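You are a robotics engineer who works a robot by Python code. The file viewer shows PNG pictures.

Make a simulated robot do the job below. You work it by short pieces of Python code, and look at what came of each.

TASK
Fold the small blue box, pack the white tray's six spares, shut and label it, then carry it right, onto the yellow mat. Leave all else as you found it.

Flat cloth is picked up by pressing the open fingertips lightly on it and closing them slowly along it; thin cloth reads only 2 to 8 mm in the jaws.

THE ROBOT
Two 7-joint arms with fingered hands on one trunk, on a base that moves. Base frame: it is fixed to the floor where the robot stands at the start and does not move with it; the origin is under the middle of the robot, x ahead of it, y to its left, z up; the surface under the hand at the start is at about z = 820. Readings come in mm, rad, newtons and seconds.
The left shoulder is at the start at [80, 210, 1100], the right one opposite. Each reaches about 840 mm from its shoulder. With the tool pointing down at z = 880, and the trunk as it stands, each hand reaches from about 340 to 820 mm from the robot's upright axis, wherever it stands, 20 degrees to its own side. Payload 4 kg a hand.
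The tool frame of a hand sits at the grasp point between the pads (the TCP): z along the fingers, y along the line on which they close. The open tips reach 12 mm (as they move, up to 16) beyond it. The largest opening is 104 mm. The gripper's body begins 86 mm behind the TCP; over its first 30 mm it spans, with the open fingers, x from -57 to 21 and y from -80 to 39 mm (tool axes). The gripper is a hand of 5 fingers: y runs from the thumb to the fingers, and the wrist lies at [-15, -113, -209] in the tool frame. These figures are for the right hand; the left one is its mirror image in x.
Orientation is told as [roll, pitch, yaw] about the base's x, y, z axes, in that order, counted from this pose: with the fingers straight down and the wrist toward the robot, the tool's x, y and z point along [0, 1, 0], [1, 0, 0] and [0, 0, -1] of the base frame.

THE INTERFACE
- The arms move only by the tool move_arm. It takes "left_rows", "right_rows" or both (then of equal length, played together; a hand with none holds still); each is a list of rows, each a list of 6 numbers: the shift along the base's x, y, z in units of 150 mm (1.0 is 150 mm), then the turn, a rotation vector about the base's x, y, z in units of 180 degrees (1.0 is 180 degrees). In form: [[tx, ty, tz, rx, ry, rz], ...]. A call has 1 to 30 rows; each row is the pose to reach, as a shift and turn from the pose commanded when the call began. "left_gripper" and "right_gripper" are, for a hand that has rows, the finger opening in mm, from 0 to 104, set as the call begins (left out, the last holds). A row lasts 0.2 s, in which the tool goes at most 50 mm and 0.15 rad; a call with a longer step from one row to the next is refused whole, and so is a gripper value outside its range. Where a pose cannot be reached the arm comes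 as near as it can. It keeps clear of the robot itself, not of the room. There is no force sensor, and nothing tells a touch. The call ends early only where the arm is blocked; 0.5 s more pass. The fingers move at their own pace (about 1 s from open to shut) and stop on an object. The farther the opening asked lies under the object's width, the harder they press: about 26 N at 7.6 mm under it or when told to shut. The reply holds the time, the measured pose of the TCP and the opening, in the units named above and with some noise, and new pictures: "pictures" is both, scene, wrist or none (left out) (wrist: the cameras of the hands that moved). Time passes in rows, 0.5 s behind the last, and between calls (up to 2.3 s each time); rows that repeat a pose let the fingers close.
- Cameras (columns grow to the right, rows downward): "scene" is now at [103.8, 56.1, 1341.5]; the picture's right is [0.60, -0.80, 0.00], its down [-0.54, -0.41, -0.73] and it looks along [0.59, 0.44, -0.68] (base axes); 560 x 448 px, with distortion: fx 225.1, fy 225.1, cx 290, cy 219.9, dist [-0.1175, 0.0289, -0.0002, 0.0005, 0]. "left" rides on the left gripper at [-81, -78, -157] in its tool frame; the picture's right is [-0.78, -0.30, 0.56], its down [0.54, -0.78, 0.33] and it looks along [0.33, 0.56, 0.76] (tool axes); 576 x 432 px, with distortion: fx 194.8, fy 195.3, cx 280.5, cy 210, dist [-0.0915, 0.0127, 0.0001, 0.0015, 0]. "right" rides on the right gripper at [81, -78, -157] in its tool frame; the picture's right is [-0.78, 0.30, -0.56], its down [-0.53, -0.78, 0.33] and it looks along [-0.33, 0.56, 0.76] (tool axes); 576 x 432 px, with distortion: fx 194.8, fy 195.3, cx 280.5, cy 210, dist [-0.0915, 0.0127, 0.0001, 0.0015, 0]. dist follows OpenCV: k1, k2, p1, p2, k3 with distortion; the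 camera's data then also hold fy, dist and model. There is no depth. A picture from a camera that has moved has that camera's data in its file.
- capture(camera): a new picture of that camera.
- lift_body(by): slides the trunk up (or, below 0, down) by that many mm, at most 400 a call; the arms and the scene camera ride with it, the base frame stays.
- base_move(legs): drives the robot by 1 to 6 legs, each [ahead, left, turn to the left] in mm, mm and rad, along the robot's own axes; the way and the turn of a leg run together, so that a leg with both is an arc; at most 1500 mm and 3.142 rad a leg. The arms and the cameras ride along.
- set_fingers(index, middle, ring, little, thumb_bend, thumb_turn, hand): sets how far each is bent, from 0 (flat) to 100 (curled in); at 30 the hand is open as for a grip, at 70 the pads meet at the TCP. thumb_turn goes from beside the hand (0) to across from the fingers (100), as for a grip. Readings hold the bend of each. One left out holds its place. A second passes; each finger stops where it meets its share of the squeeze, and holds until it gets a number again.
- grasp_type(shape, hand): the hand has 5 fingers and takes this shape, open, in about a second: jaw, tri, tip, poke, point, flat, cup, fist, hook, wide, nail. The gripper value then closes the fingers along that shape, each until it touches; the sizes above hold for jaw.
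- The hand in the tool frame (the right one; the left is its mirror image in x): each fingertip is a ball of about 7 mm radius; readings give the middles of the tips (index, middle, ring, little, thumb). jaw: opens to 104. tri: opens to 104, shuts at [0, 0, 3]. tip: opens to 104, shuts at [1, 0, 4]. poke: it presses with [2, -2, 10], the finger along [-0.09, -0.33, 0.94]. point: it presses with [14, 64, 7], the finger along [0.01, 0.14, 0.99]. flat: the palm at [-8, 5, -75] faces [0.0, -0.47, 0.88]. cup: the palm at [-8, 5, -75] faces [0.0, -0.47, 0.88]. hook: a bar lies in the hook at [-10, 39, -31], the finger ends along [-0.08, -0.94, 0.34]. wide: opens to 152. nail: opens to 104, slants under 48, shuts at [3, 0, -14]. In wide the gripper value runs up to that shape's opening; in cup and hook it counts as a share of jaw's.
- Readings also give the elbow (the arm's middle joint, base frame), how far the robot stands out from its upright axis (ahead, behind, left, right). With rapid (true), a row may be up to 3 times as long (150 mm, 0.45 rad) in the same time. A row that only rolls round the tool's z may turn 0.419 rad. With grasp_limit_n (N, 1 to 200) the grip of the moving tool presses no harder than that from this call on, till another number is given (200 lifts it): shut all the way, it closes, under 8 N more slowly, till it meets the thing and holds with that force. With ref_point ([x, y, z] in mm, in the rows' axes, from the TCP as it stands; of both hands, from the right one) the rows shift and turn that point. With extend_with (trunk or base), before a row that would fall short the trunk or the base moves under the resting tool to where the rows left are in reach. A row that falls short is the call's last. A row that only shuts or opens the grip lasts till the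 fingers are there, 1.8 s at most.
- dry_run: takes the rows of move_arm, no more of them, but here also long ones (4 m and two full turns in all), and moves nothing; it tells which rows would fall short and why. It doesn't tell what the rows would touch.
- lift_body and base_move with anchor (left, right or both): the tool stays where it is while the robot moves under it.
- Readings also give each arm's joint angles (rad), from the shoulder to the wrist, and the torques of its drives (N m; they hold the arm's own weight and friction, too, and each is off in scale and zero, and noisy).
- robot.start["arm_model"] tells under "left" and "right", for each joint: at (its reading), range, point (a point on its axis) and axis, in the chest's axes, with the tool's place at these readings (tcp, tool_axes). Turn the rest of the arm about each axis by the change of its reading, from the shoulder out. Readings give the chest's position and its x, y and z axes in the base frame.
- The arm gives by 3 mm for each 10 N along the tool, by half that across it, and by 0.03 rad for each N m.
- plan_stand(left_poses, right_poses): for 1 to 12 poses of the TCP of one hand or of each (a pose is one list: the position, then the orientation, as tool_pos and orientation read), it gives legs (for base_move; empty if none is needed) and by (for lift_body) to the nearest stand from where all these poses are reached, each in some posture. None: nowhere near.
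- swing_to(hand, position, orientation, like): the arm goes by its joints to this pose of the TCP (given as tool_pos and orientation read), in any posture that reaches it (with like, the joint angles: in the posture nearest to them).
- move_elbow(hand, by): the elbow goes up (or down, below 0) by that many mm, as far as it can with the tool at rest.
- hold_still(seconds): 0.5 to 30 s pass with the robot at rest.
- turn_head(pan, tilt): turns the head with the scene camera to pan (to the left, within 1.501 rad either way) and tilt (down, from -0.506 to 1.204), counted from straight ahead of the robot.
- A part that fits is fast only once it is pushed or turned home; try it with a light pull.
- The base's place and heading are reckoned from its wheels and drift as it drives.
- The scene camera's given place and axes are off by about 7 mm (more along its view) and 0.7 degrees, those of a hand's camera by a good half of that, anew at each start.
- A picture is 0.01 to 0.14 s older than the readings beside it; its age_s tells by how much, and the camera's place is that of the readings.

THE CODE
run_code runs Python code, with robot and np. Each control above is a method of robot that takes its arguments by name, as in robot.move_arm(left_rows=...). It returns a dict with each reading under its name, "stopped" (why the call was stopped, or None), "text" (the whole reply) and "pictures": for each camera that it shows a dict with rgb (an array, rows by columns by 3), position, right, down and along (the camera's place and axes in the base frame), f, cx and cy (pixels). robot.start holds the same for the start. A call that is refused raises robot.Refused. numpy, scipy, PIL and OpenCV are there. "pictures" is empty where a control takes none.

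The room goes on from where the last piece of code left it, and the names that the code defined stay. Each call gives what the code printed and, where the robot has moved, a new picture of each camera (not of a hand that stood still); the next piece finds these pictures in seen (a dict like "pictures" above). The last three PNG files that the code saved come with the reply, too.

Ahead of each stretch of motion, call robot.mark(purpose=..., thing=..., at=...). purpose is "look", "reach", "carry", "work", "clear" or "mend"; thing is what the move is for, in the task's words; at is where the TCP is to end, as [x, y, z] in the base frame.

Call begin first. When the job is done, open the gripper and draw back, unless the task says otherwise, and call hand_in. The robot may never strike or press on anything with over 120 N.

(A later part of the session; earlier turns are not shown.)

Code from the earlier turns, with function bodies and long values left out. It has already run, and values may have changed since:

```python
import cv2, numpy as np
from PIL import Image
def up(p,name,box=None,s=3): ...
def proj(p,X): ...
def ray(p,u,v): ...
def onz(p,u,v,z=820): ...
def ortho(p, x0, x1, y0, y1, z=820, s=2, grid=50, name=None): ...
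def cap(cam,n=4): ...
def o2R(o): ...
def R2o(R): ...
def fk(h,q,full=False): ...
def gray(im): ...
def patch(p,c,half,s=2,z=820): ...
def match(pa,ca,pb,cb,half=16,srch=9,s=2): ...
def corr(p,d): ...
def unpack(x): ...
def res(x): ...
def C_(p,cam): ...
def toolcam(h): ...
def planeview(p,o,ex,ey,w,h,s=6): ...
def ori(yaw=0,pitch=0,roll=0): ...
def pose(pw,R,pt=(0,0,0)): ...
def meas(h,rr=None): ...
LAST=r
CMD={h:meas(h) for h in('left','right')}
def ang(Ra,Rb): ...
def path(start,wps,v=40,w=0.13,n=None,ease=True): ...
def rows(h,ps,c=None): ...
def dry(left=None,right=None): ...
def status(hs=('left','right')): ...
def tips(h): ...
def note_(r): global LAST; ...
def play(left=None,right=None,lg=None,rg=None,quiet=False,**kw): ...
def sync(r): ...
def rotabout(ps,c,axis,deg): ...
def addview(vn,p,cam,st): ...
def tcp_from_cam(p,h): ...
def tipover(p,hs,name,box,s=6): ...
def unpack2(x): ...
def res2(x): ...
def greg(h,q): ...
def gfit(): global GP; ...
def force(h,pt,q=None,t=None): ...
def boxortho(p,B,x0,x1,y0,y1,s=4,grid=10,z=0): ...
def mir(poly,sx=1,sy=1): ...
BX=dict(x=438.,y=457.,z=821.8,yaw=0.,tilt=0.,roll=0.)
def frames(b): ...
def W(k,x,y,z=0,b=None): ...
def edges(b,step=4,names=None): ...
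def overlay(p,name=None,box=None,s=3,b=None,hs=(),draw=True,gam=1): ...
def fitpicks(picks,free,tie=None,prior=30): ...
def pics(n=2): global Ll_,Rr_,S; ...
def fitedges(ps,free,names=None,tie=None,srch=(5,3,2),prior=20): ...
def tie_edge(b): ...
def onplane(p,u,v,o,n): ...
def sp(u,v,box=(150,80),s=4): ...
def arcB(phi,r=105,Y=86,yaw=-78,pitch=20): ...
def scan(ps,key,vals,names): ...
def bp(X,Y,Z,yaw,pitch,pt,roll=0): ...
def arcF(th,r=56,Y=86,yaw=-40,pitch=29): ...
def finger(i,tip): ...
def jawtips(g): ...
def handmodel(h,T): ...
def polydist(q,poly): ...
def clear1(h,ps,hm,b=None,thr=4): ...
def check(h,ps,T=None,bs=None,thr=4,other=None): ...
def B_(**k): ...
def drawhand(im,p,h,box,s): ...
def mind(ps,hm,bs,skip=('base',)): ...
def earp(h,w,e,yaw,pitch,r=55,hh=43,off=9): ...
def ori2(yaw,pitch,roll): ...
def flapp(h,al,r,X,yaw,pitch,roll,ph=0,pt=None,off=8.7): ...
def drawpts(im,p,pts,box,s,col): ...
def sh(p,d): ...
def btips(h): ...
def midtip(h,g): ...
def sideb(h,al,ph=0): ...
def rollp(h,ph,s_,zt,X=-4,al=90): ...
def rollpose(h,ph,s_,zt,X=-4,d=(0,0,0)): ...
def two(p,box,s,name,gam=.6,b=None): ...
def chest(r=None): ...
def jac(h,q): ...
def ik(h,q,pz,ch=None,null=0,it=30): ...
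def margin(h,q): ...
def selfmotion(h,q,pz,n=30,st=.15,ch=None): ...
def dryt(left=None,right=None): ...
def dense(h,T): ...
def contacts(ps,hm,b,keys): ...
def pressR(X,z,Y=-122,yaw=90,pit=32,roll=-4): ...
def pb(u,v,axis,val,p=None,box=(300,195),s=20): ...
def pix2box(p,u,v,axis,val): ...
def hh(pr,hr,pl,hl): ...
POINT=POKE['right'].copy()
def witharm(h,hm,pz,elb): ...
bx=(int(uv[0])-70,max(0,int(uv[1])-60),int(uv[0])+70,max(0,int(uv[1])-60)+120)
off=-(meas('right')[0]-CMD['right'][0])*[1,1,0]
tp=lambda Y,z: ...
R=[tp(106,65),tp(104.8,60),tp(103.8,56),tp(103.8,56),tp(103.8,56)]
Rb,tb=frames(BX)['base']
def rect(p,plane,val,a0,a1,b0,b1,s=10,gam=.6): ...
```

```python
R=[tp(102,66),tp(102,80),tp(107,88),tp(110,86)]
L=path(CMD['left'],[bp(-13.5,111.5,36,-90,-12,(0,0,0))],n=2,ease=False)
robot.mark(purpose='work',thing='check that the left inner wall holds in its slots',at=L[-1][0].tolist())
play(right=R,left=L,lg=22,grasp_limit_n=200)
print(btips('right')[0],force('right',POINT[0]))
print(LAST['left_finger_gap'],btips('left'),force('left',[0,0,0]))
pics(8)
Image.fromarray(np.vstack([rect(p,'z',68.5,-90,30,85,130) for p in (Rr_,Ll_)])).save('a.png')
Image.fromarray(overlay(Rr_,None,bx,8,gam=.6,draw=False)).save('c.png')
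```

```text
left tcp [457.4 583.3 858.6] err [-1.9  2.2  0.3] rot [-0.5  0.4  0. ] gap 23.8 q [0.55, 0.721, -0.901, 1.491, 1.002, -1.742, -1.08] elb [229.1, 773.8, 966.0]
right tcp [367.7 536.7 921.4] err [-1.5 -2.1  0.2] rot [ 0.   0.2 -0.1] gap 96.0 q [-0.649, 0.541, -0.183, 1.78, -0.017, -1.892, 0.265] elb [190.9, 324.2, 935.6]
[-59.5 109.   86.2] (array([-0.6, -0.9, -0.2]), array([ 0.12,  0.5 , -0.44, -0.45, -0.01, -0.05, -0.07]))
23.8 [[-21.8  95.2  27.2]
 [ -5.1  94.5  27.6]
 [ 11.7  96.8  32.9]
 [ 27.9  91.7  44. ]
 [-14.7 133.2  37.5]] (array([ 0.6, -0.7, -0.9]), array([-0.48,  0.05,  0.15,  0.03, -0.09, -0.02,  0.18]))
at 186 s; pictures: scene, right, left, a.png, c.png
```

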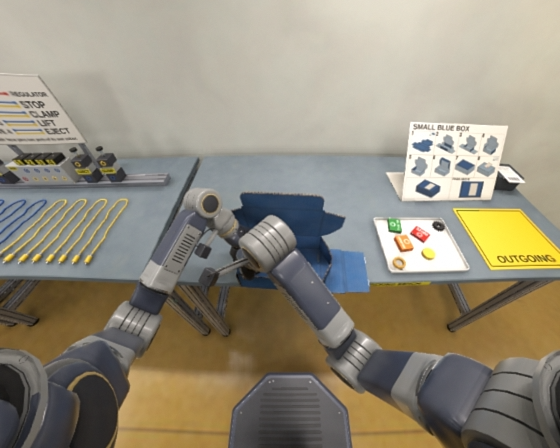

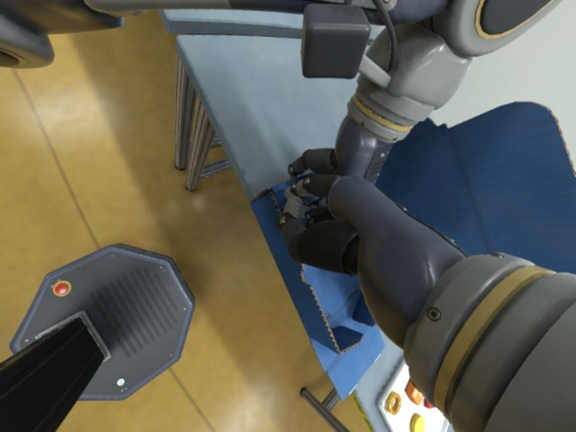

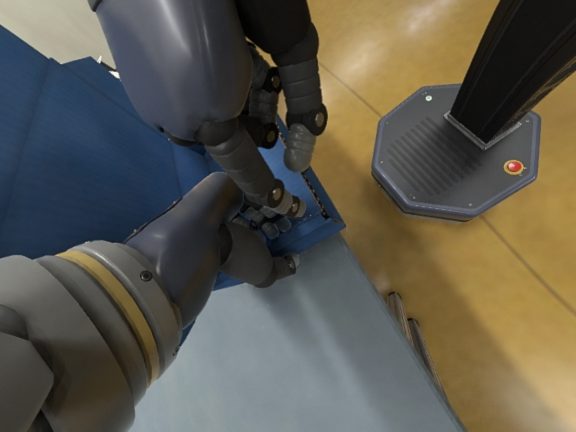

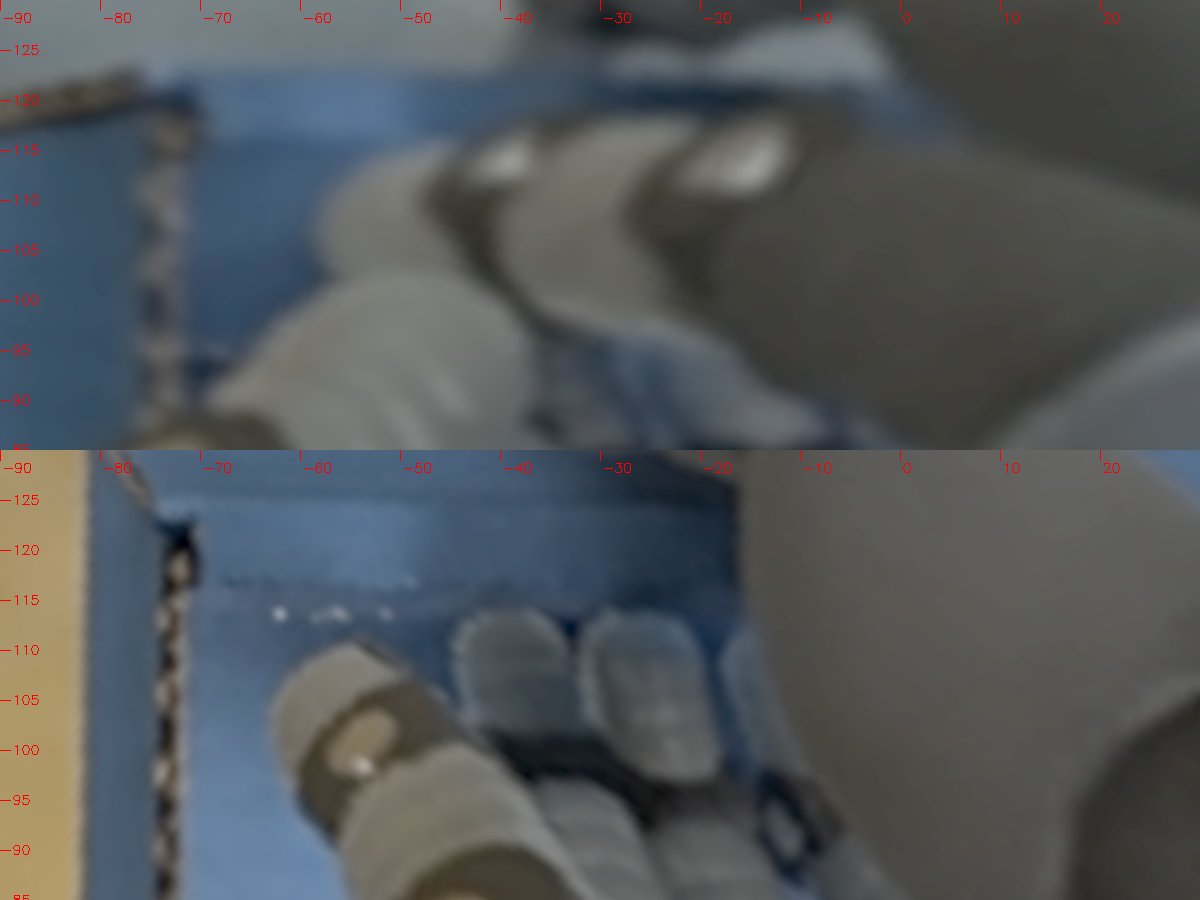

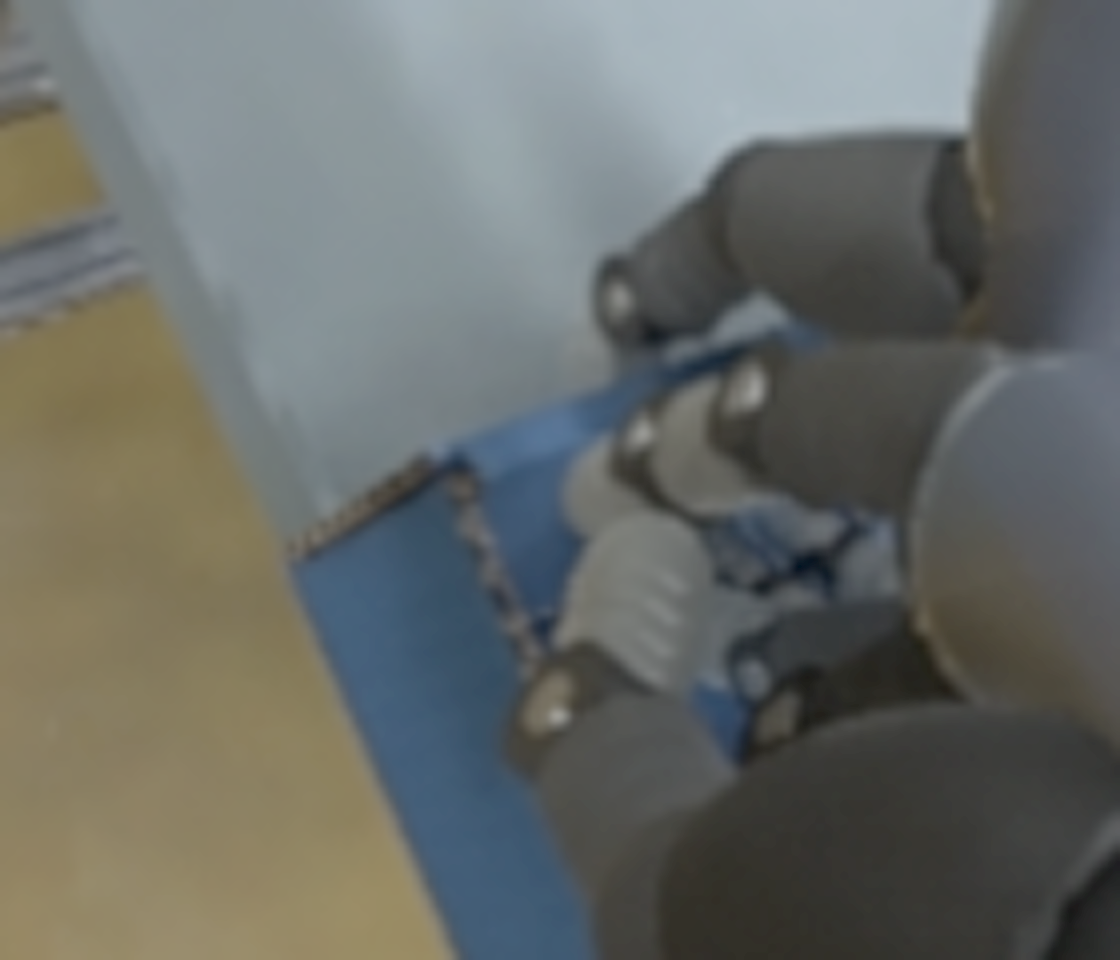

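```python
BX.update(y=472,oL=88,sL=48,iL=115)
fitedges([S,Rr_,Ll_],['x','y','yaw','F','B','lid','eFR','eBR','oL'],srch=(5,4,3,2))
print(btips('left'),btips('right')[0])
overlay(Rr_,'c.png',(200,100,460,400),s=3,gam=.7)
overlay(Ll_,'b.png',(200,100,380,280),s=5,gam=.7)
overlay(S,'a.png',(190,160,410,320),s=5)
```

```text
{'x': 465.8, 'y': 475.9, 'yaw': -3.7, 'F': 89.0, 'B': 88.6, 'lid': 13.0, 'eFR': 63.8, 'eBR': -127.9, 'oL': 91.7} med 0.28 1490
[[-21.3  88.3  27.2]
 [ -4.6  87.8  27.6]
 [ 12.2  90.3  32.9]
 [ 28.5  85.5  44. ]
 [-14.7 126.3  37.5]] [-59.1 101.7  86.2]
at 186 s; pictures: c.png, b.png, a.png
```

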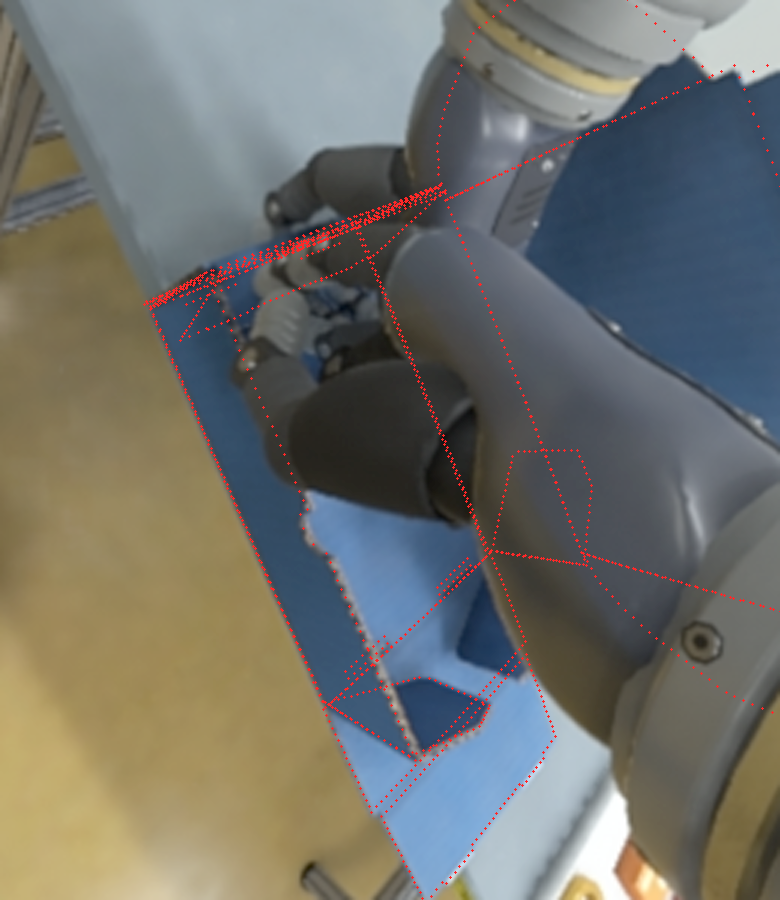

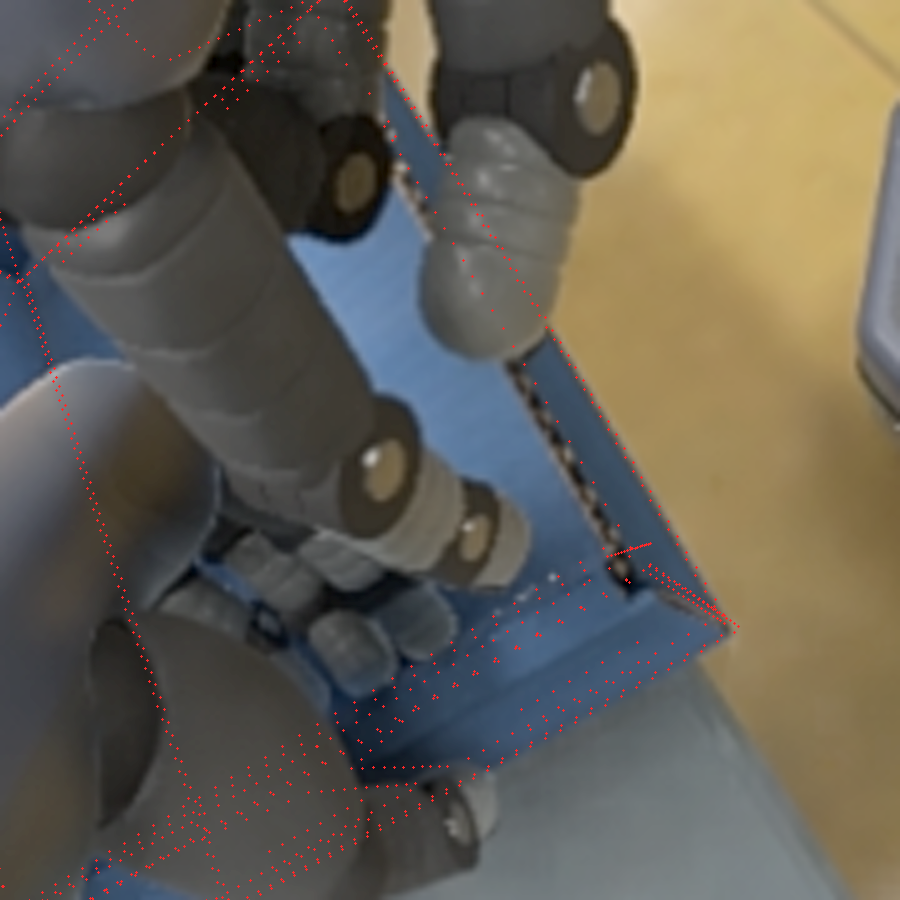

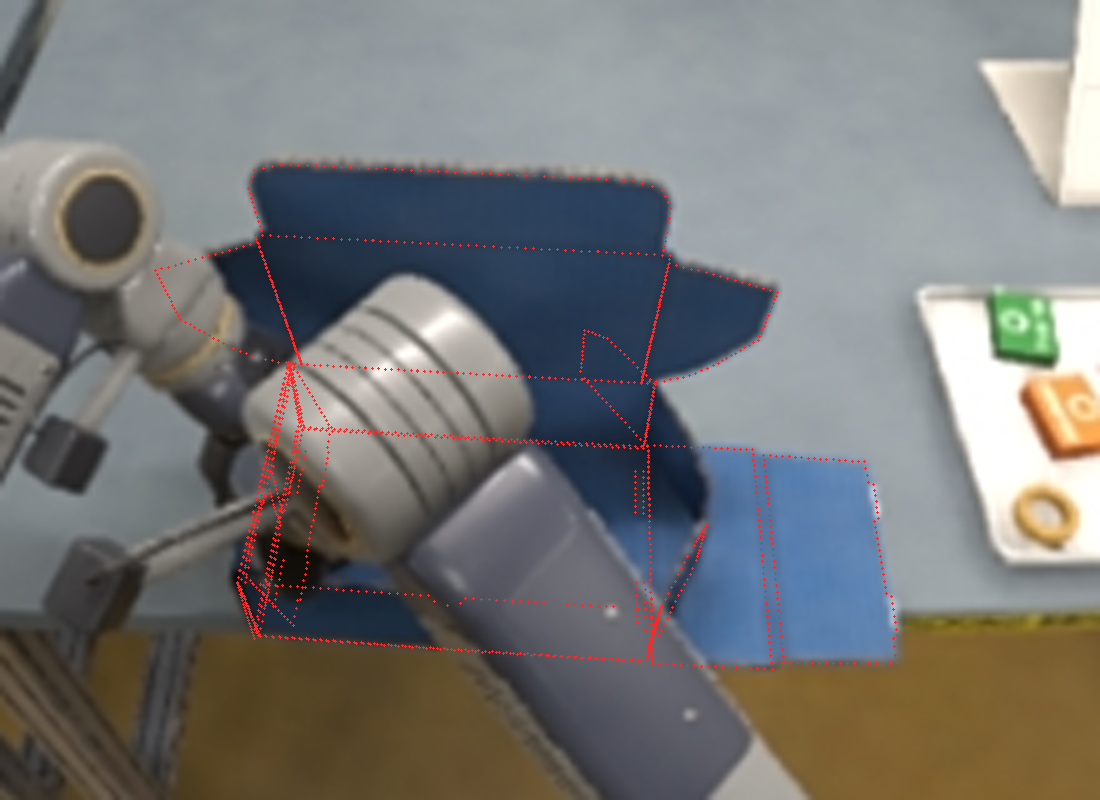

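```python
BX.update(eBR=61,oL=90,sL=50,iL=130)
L=path(CMD['left'],[bp(-12,110.5,25,-90,-12,(0,0,0))],n=4,ease=False); L+=[L[-1]]*2
R=path(CMD['right'],[bp(-55,111.5,85,35,-12,POINT[0])],n=3,ease=False)
robot.mark(purpose='mend',thing='left inner wall of the blue box, tabs into their slots',at=L[-1][0].tolist())
play(left=L,right=R,lg=0,grasp_limit_n=11)
pics(6)
fitedges([S,Rr_,Ll_],['x','y','yaw','F','B','lid','oL'],srch=(4,3,2))
print(LAST['right_fingertips'][0],btips('right')[0],force('right',POINT[0]))
print(LAST['left_finger_gap'],btips('left'),force('left',[0,0,0]))
Image.fromarray(np.vstack([rect(p,'z',72,-90,30,90,130) for p in (Rr_,Ll_)])).save('a.png')
Image.fromarray(overlay(Rr_,None,bx,8,gam=.6,hs=('right',))).save('c.png')
```

```text
left tcp [458.6 585.6 851.1] err [-2.3 -1.3  3.8] rot [-0.1  0.   0. ] gap 14.4 q [0.56, 0.71, -0.908, 1.475, 0.991, -1.726, -1.115] elb [224.6, 775.0, 966.1]
right tcp [372.3 544.4 918.9] err [ 0.2 -2.3 -1.3] rot [0.1 0.3 0. ] gap 96.0 q [-0.66, 0.562, -0.185, 1.742, -0.023, -1.878, 0.284] elb [193.4, 328.9, 936.5]
{'x': 466.1, 'y': 472.5, 'yaw': -3.2, 'F': 88.1, 'B': 88.4, 'lid': 13.0, 'oL': 87.6} med 0.3 1305
[13.4, 63.3, -0.2] [-53.9 113.1  83.6] (array([-0.1, -0.4, -0.3]), array([-0.17,  0.7 , -0.43, -0.66, -0.06, -0.08, -0.09]))
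14.4 [[-19.7 102.8  23.5]
 [ -2.7 100.4  24.8]
 [ 13.5 101.   26.2]
 [ 29.   99.6  37.8]
 [-13.8 122.   30.1]] (array([-0.9, -1.7,  5. ]), array([-0.5 , -0.07,  0.23,  0.18, -0.12, -0.02,  0.2 ]))
at 188 s; pictures: scene, right, left, a.png, c.png
```

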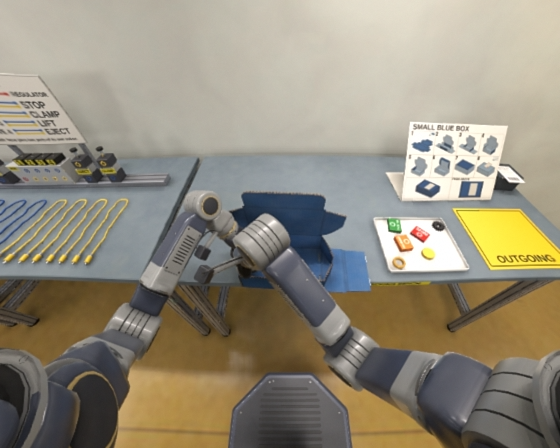

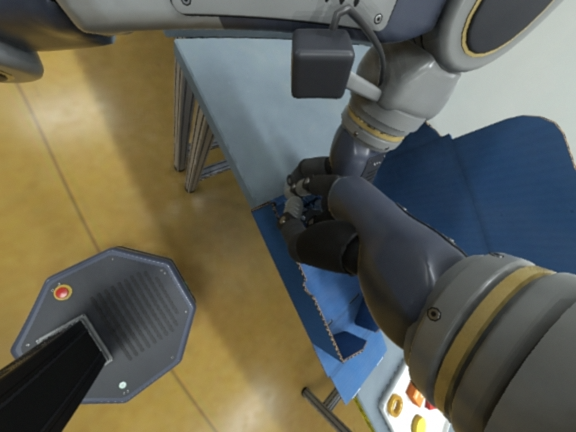

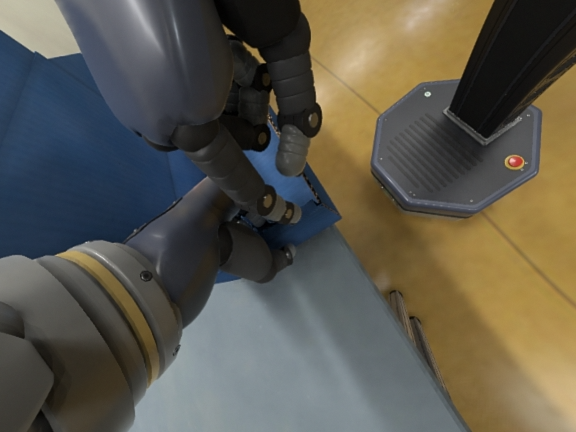

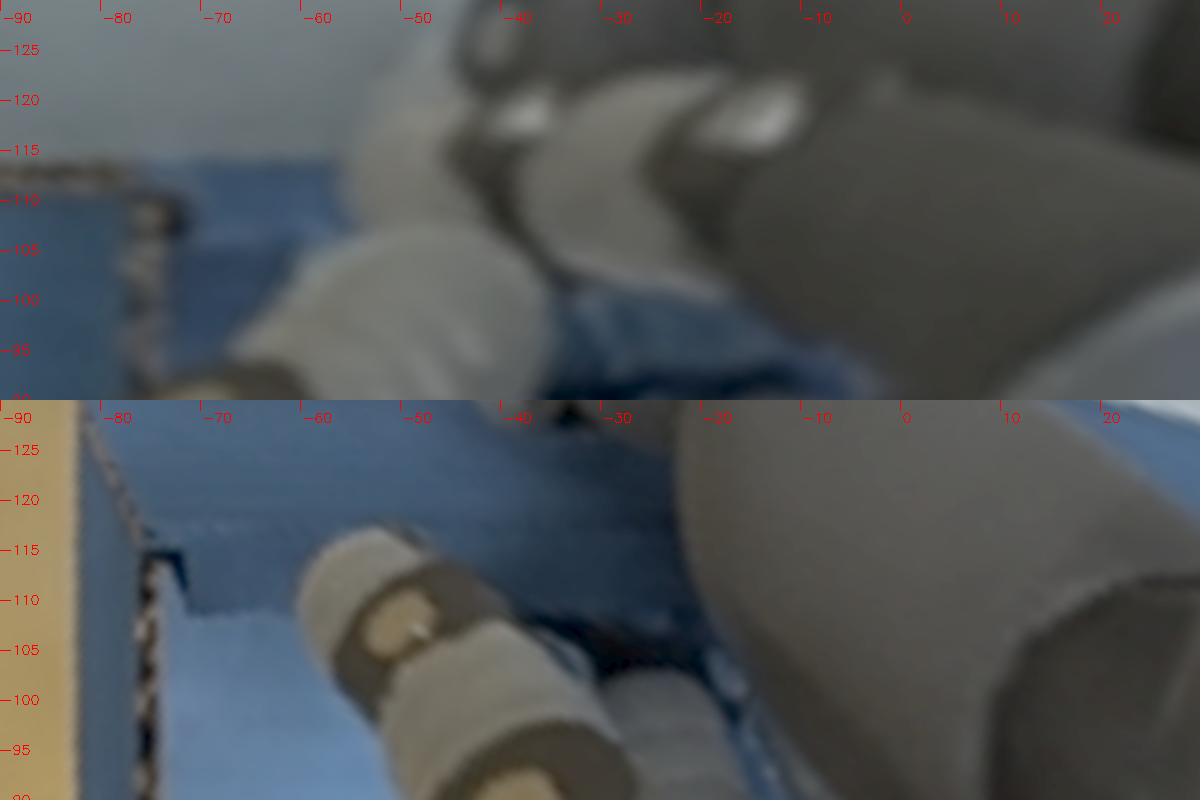

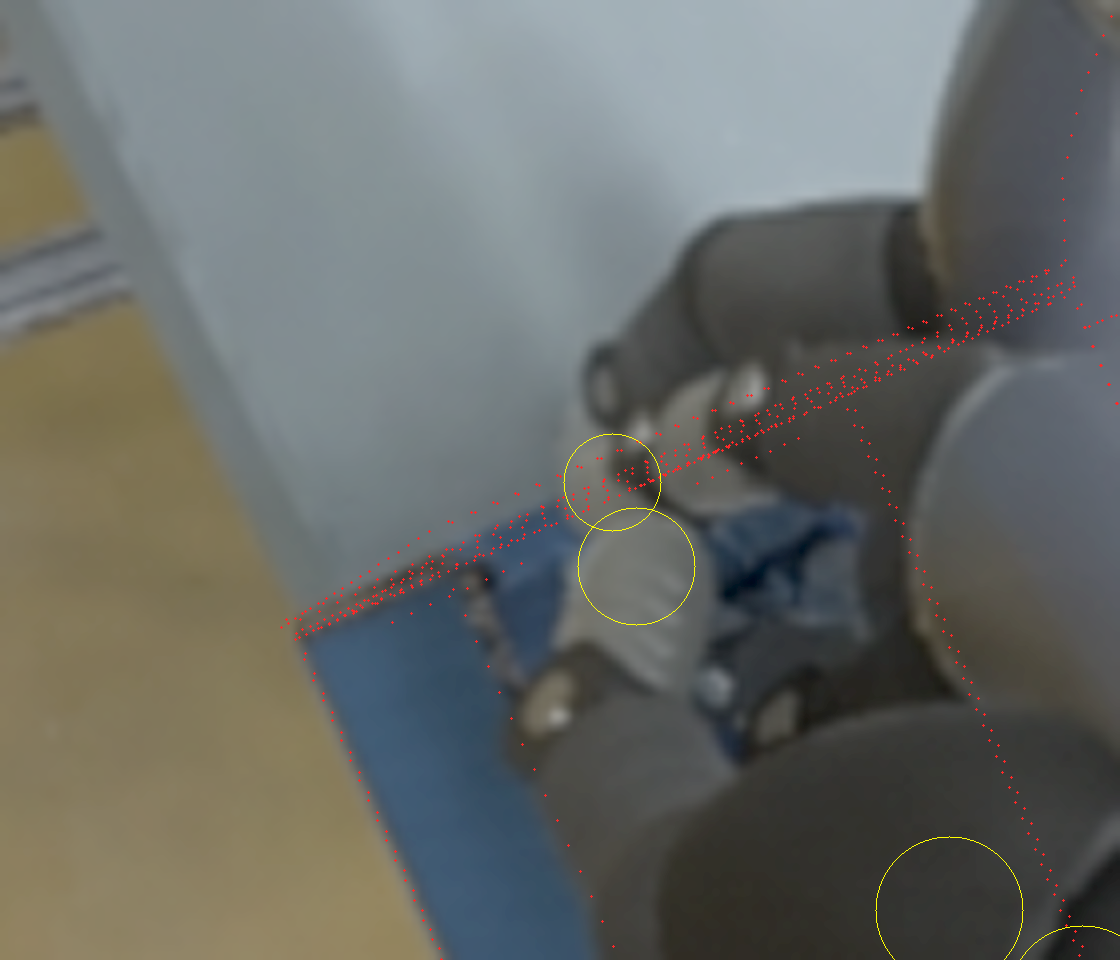

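```python
R=path(CMD['right'],[sh(CMD['right'],[-0.5,-4.5,-6.5])],n=2,ease=False)
play(right=R)
pics(6)
print(LAST['right_fingertips'][0],btips('right')[0],force('right',POINT[0]))
print(LAST['left_finger_gap'],btips('left'),force('left',[0,0,0]))
Image.fromarray(np.vstack([rect(p,'z',72,-90,30,90,130) for p in (Rr_,Ll_)])).save('a.png')
```

```text
right tcp [373.2 540.  914.9] err [ 1.6 -2.2  1.2] rot [0.1 0.3 0. ] gap 96.0 q [-0.653, 0.541, -0.185, 1.751, -0.023, -1.866, 0.276] elb [189.0, 322.6, 932.0]
[13.4, 63.3, -0.2] [-52.8 108.7  79.7] (array([-0.2, -0.4, -0.7]), array([-0.33,  0.94, -0.22, -0.89, -0.06, -0.11, -0.06]))
14.4 [[-19.8 102.9  23.6]
 [ -2.8 100.5  24.8]
 [ 13.4 101.1  26.2]
 [ 28.9  99.8  37.8]
 [-14.1 121.8  28.9]] (array([-0.9, -1.7,  4.9]), array([-0.46, -0.1 ,  0.35,  0.09, -0.1 , -0.02,  0.22]))
at 189 s; pictures: scene, right, a.png
```

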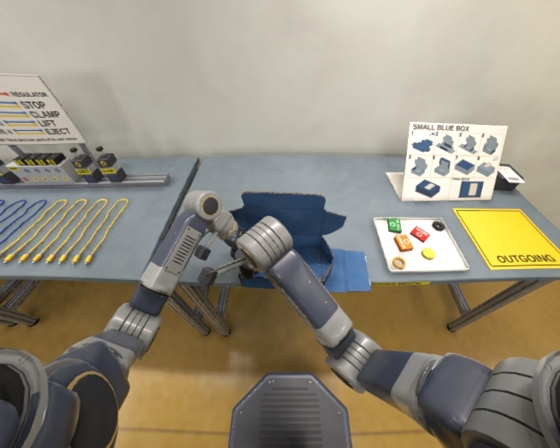

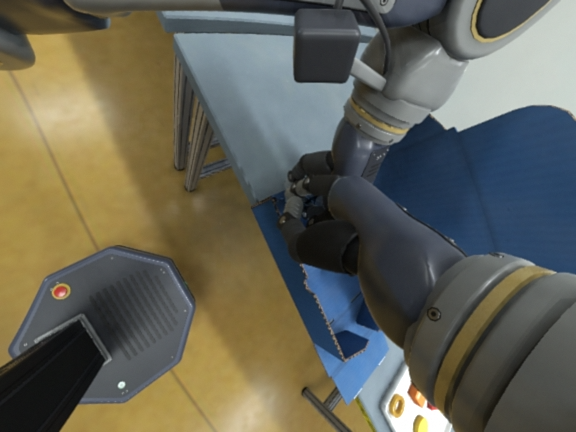

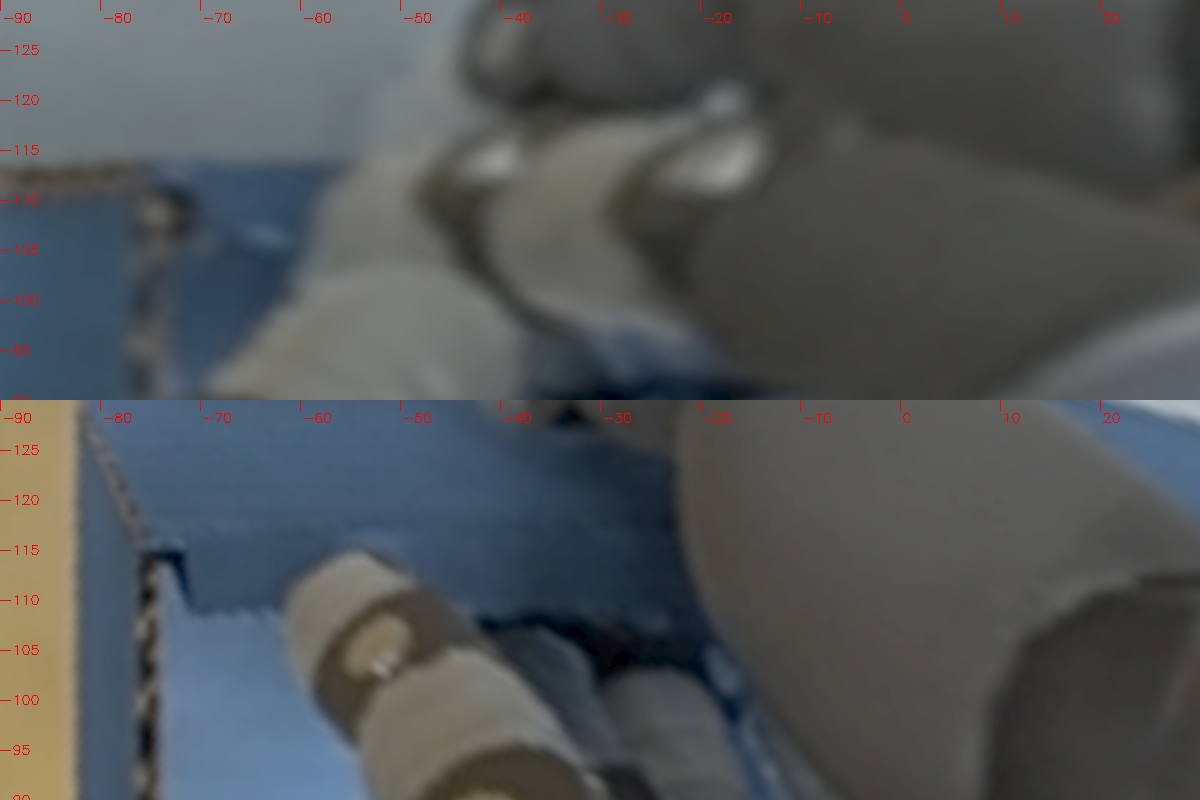

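```python
P0=CMD['right']; Rb,tb=frames(BX)['base']
def prs(dz): d=max(dz-3,0); return sh(P0,Rb@np.array([-0.13*d,-0.2*d,-dz]))
robot.mark(purpose='work',thing='press the top of the left side wall down, tabs into their slots',at=prs(28)[0].tolist())
play(right=[prs(4),prs(8),prs(12),prs(16)])
print(LAST['right_fingertips'][0],btips('right')[0],force('right',POINT[0]))
print(LAST['left_finger_gap'],btips('left'),force('left',[0,0,0]))
t=btips('right')[0]
if 106<t[1]<112 and t[2]>70:
    play(right=[prs(20),prs(24),prs(28),prs(31),prs(31)])
    print(LAST['right_fingertips'][0],btips('right')[0],force('right',POINT[0]))
    print(LAST['left_finger_gap'],btips('left'),force('left',[0,0,0]))
pics(6)
Image.fromarray(np.vstack([rect(p,'z',70,-90,30,90,130) for p in (Rr_,Ll_)])).save('a.png')
```

```text
right tcp [371.4 539.6 906.2] err [ 1.6 -0.2  8.5] rot [ 2.  -1.8  0.3] gap 0.2 q [-0.644, 0.483, -0.188, 1.789, -0.031, -1.799, 0.272] elb [176.9, 312.6, 927.1]
[13.9, 64.7, -0.5] [-53.5 110.   74.2] (array([-4.9, -2.9, 18.9]), array([-0.6 ,  0.57, -0.39, -0.47, -0.14, -0.08, -0.02]))
12.6 [[-19.1 102.1  21.4]
 [ -2.1  99.7  22.7]
 [ 15.2 100.9  25.1]
 [ 29.6  99.   35.8]
 [-13.5 121.9  26.2]] (array([-0.1, -0.6,  0.6]), array([-0.03, -0.45,  0.3 ,  0.54, -0.12,  0.03,  0.25]))
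right tcp [370.6 541.3 902.2] err [ 2.9  4.4 19.5] rot [ 4.  -3.7  0.7] gap 0.2 q [-0.639, 0.431, -0.192, 1.82, -0.038, -1.728, 0.271] elb [168.0, 304.1, 920.3]
[14.4, 66.7, -1.8] [-53.  113.9  74.4] (array([-7. , -1.8, 33. ]), array([-0.67, -0.27, -0.12,  0.2 , -0.16,  0.03, -0.05]))
12.3 [[-20.8 103.5  20.6]
 [ -3.4 103.3  21.2]
 [ 12.6 102.7  25.2]
 [ 26.8 101.4  35.2]
 [-13.5 123.6  27.3]] (array([ 1.2,  1.1, -1.5]), array([-0.14, -0.31,  0.61, -0.02, -0.04,  0.  ,  0.15]))
at 192 s; pictures: scene, right, a.png
```

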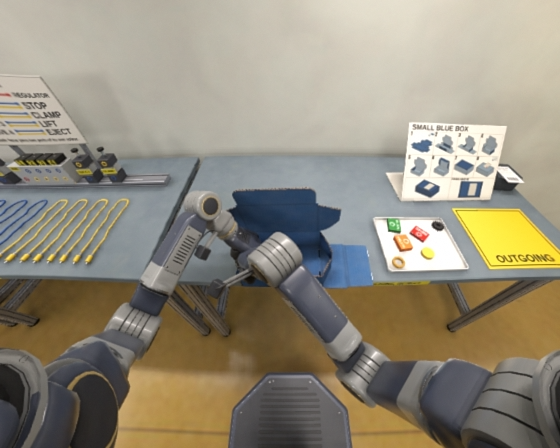

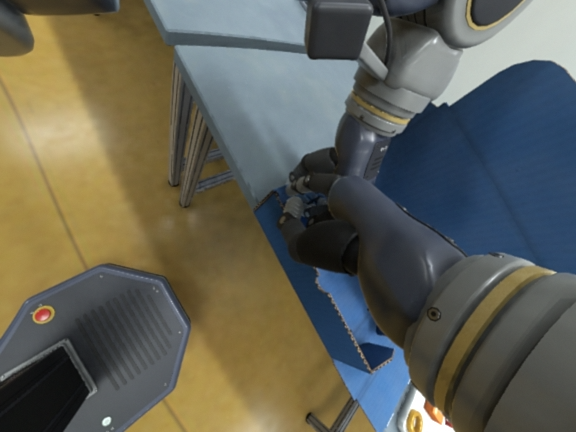

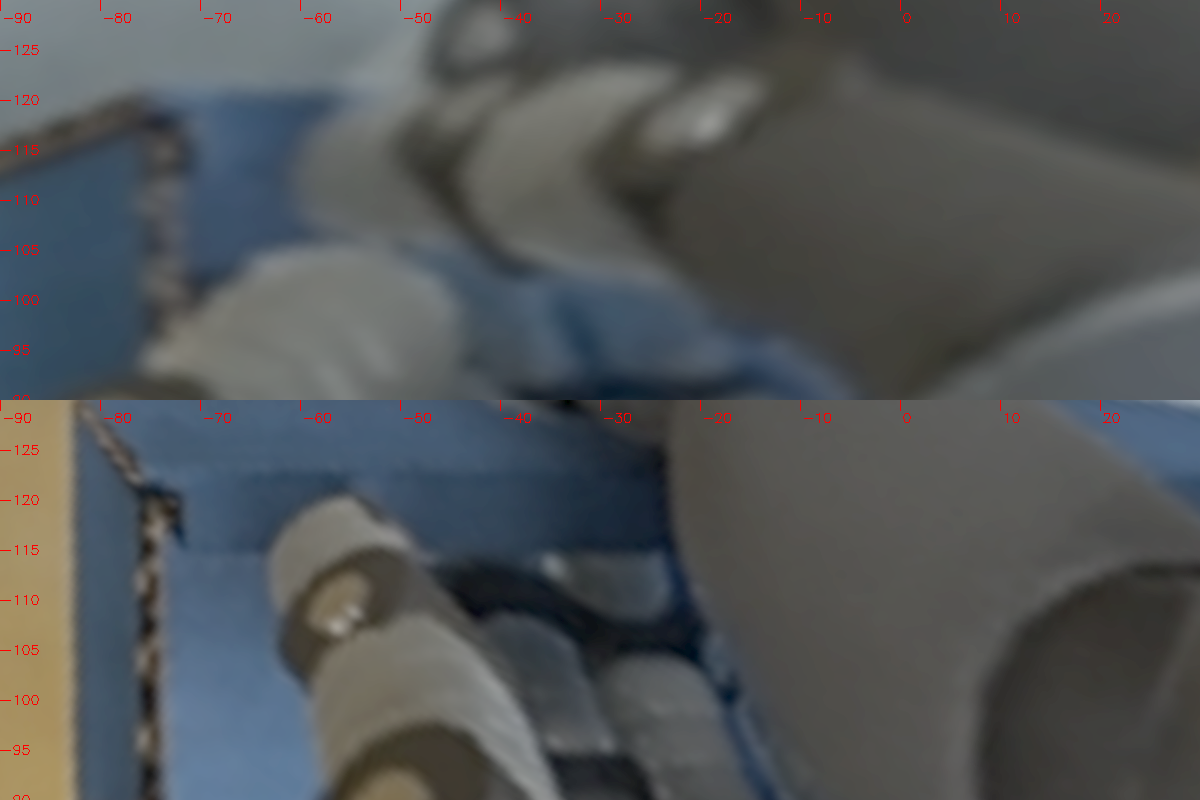

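```python
R=path(CMD['right'],[sh(prs(26),Rb@np.array([-1,-4.5,0]))],n=4,ease=False); R+=[R[-1]]*2
L=path(CMD['left'],[sh(CMD['left'],[0,-2.5,-4])],n=4,ease=False)
play(right=R,left=L,lg=0,grasp_limit_n=200)
pics(6)
fitedges([S,Rr_,Ll_],['x','y','z','yaw','roll','F','B','lid'],srch=(5,4,3,2))
print(LAST['right_fingertips'][0],btips('right')[0],force('right',POINT[0]))
print(LAST['left_finger_gap'],btips('left'),force('left',[0,0,0]))
Image.fromarray(np.vstack([rect(p,'z',70,-90,30,90,130) for p in (Rr_,Ll_)])).save('a.png')
```

```text
left tcp [457.6 585.  846.5] err [-3.3  0.6  3.2] rot [-0.1 -0.2  0. ] gap 9.9 q [0.553, 0.71, -0.908, 1.459, 0.988, -1.716, -1.124] elb [225.9, 773.3, 966.6]
right tcp [370.1 535.6 903.1] err [ 2.9  2.2 15.5] rot [ 3.5 -3.2  0.3] gap 0.2 q [-0.634, 0.438, -0.188, 1.824, -0.035, -1.754, 0.267] elb [166.8, 304.9, 922.0]
{'x': 466.7, 'y': 471.9, 'z': 822.6, 'yaw': -3.1, 'roll': 0.4, 'F': 88.3, 'B': 89.2, 'lid': 11.9} med 0.26 1440
[14.2, 64.9, -0.2] [-55.  107.3  71.9] (array([-1.6, -0. , 26.4]), array([-0.33, -0.44, -0.41,  0.36, -0.13,  0.06, -0.  ]))
9.9 [[-20.4 103.   18.5]
 [ -5.3 102.4  19. ]
 [ 10.9 102.2  21.9]
 [ 26.9 100.6  32.3]
 [-14.5 121.9  24.2]] (array([ 0.6,  2.9, 10. ]), array([-0.5 ,  0.  ,  0.29, -0.03, -0.08, -0.03,  0.13]))
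at 193 s; pictures: scene, right, a.png
```

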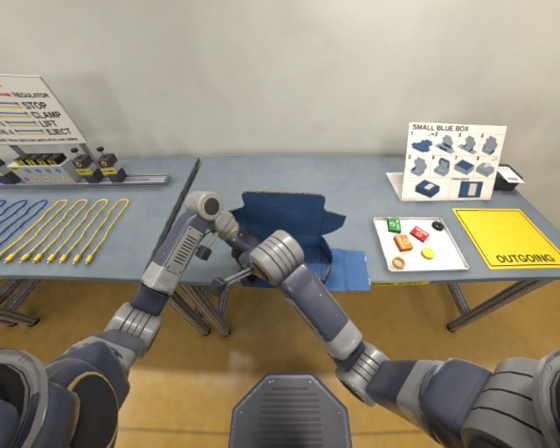

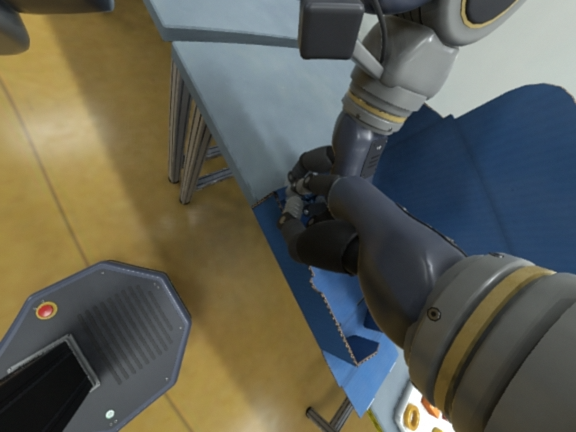

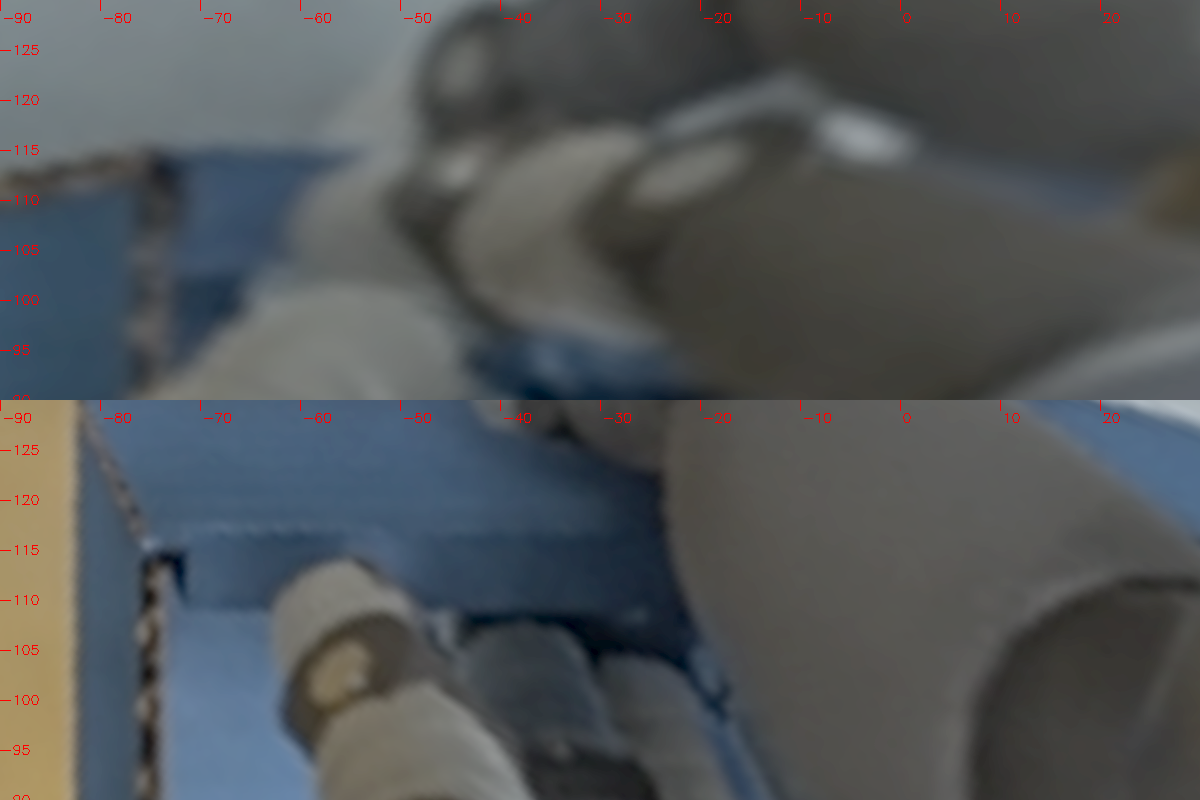

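```python
BX.update(z=821.9,roll=0,sL=90,iL=90,oL=90)
R=[sh(prs(d),Rb@np.array([-1,-4.5*d/26,0])) for d in(18,10,2)]+[sh(P0,[0,0,8])]
robot.mark(purpose='work',thing='check that the left inner wall holds in its slots',at=CMD['left'][0].tolist())
play(right=R,quiet=True)
L=path(CMD['left'],[bp(-12,112,26,-90,-12,(0,0,0))],n=3,ease=False)
play(left=L,lg=26)
pics(8)
fitedges([S,Rr_,Ll_],['x','y','yaw','F','B','lid'],srch=(5,4,3,2))
print(LAST['left_finger_gap'],btips('left'),force('left',[0,0,0]))
Image.fromarray(np.vstack([rect(p,'z',68.5,-90,30,85,130) for p in (Rr_,Ll_)])).save('a.png')
Image.fromarray(overlay(Rr_,None,bx,8,gam=.6,draw=False)).save('c.png')
```

```text
left tcp [458.3 586.  847.2] err [-2.4  1.6 -0.7] rot [-0.4  0.2 -0.2] gap 26.3 q [0.559, 0.707, -0.906, 1.471, 0.988, -1.726, -1.112] elb [226.1, 771.8, 962.5]
{'x': 467.9, 'y': 471.6, 'yaw': -3.1, 'F': 87.7, 'B': 90.1, 'lid': 11.0} med 0.26 1382
26.3 [[-21.   94.2  19.8]
 [ -4.6  95.5  18.6]
 [ 10.7  94.3  21.5]
 [ 26.5  89.6  32. ]
 [-14.5 133.5  27.5]] (array([ 0.5, -0. , -2.8]), array([-0.46, -0.35,  0.46,  0.42, -0.15, -0.01,  0.2 ]))
at 196 s; pictures: scene, right, left, a.png, c.png
```

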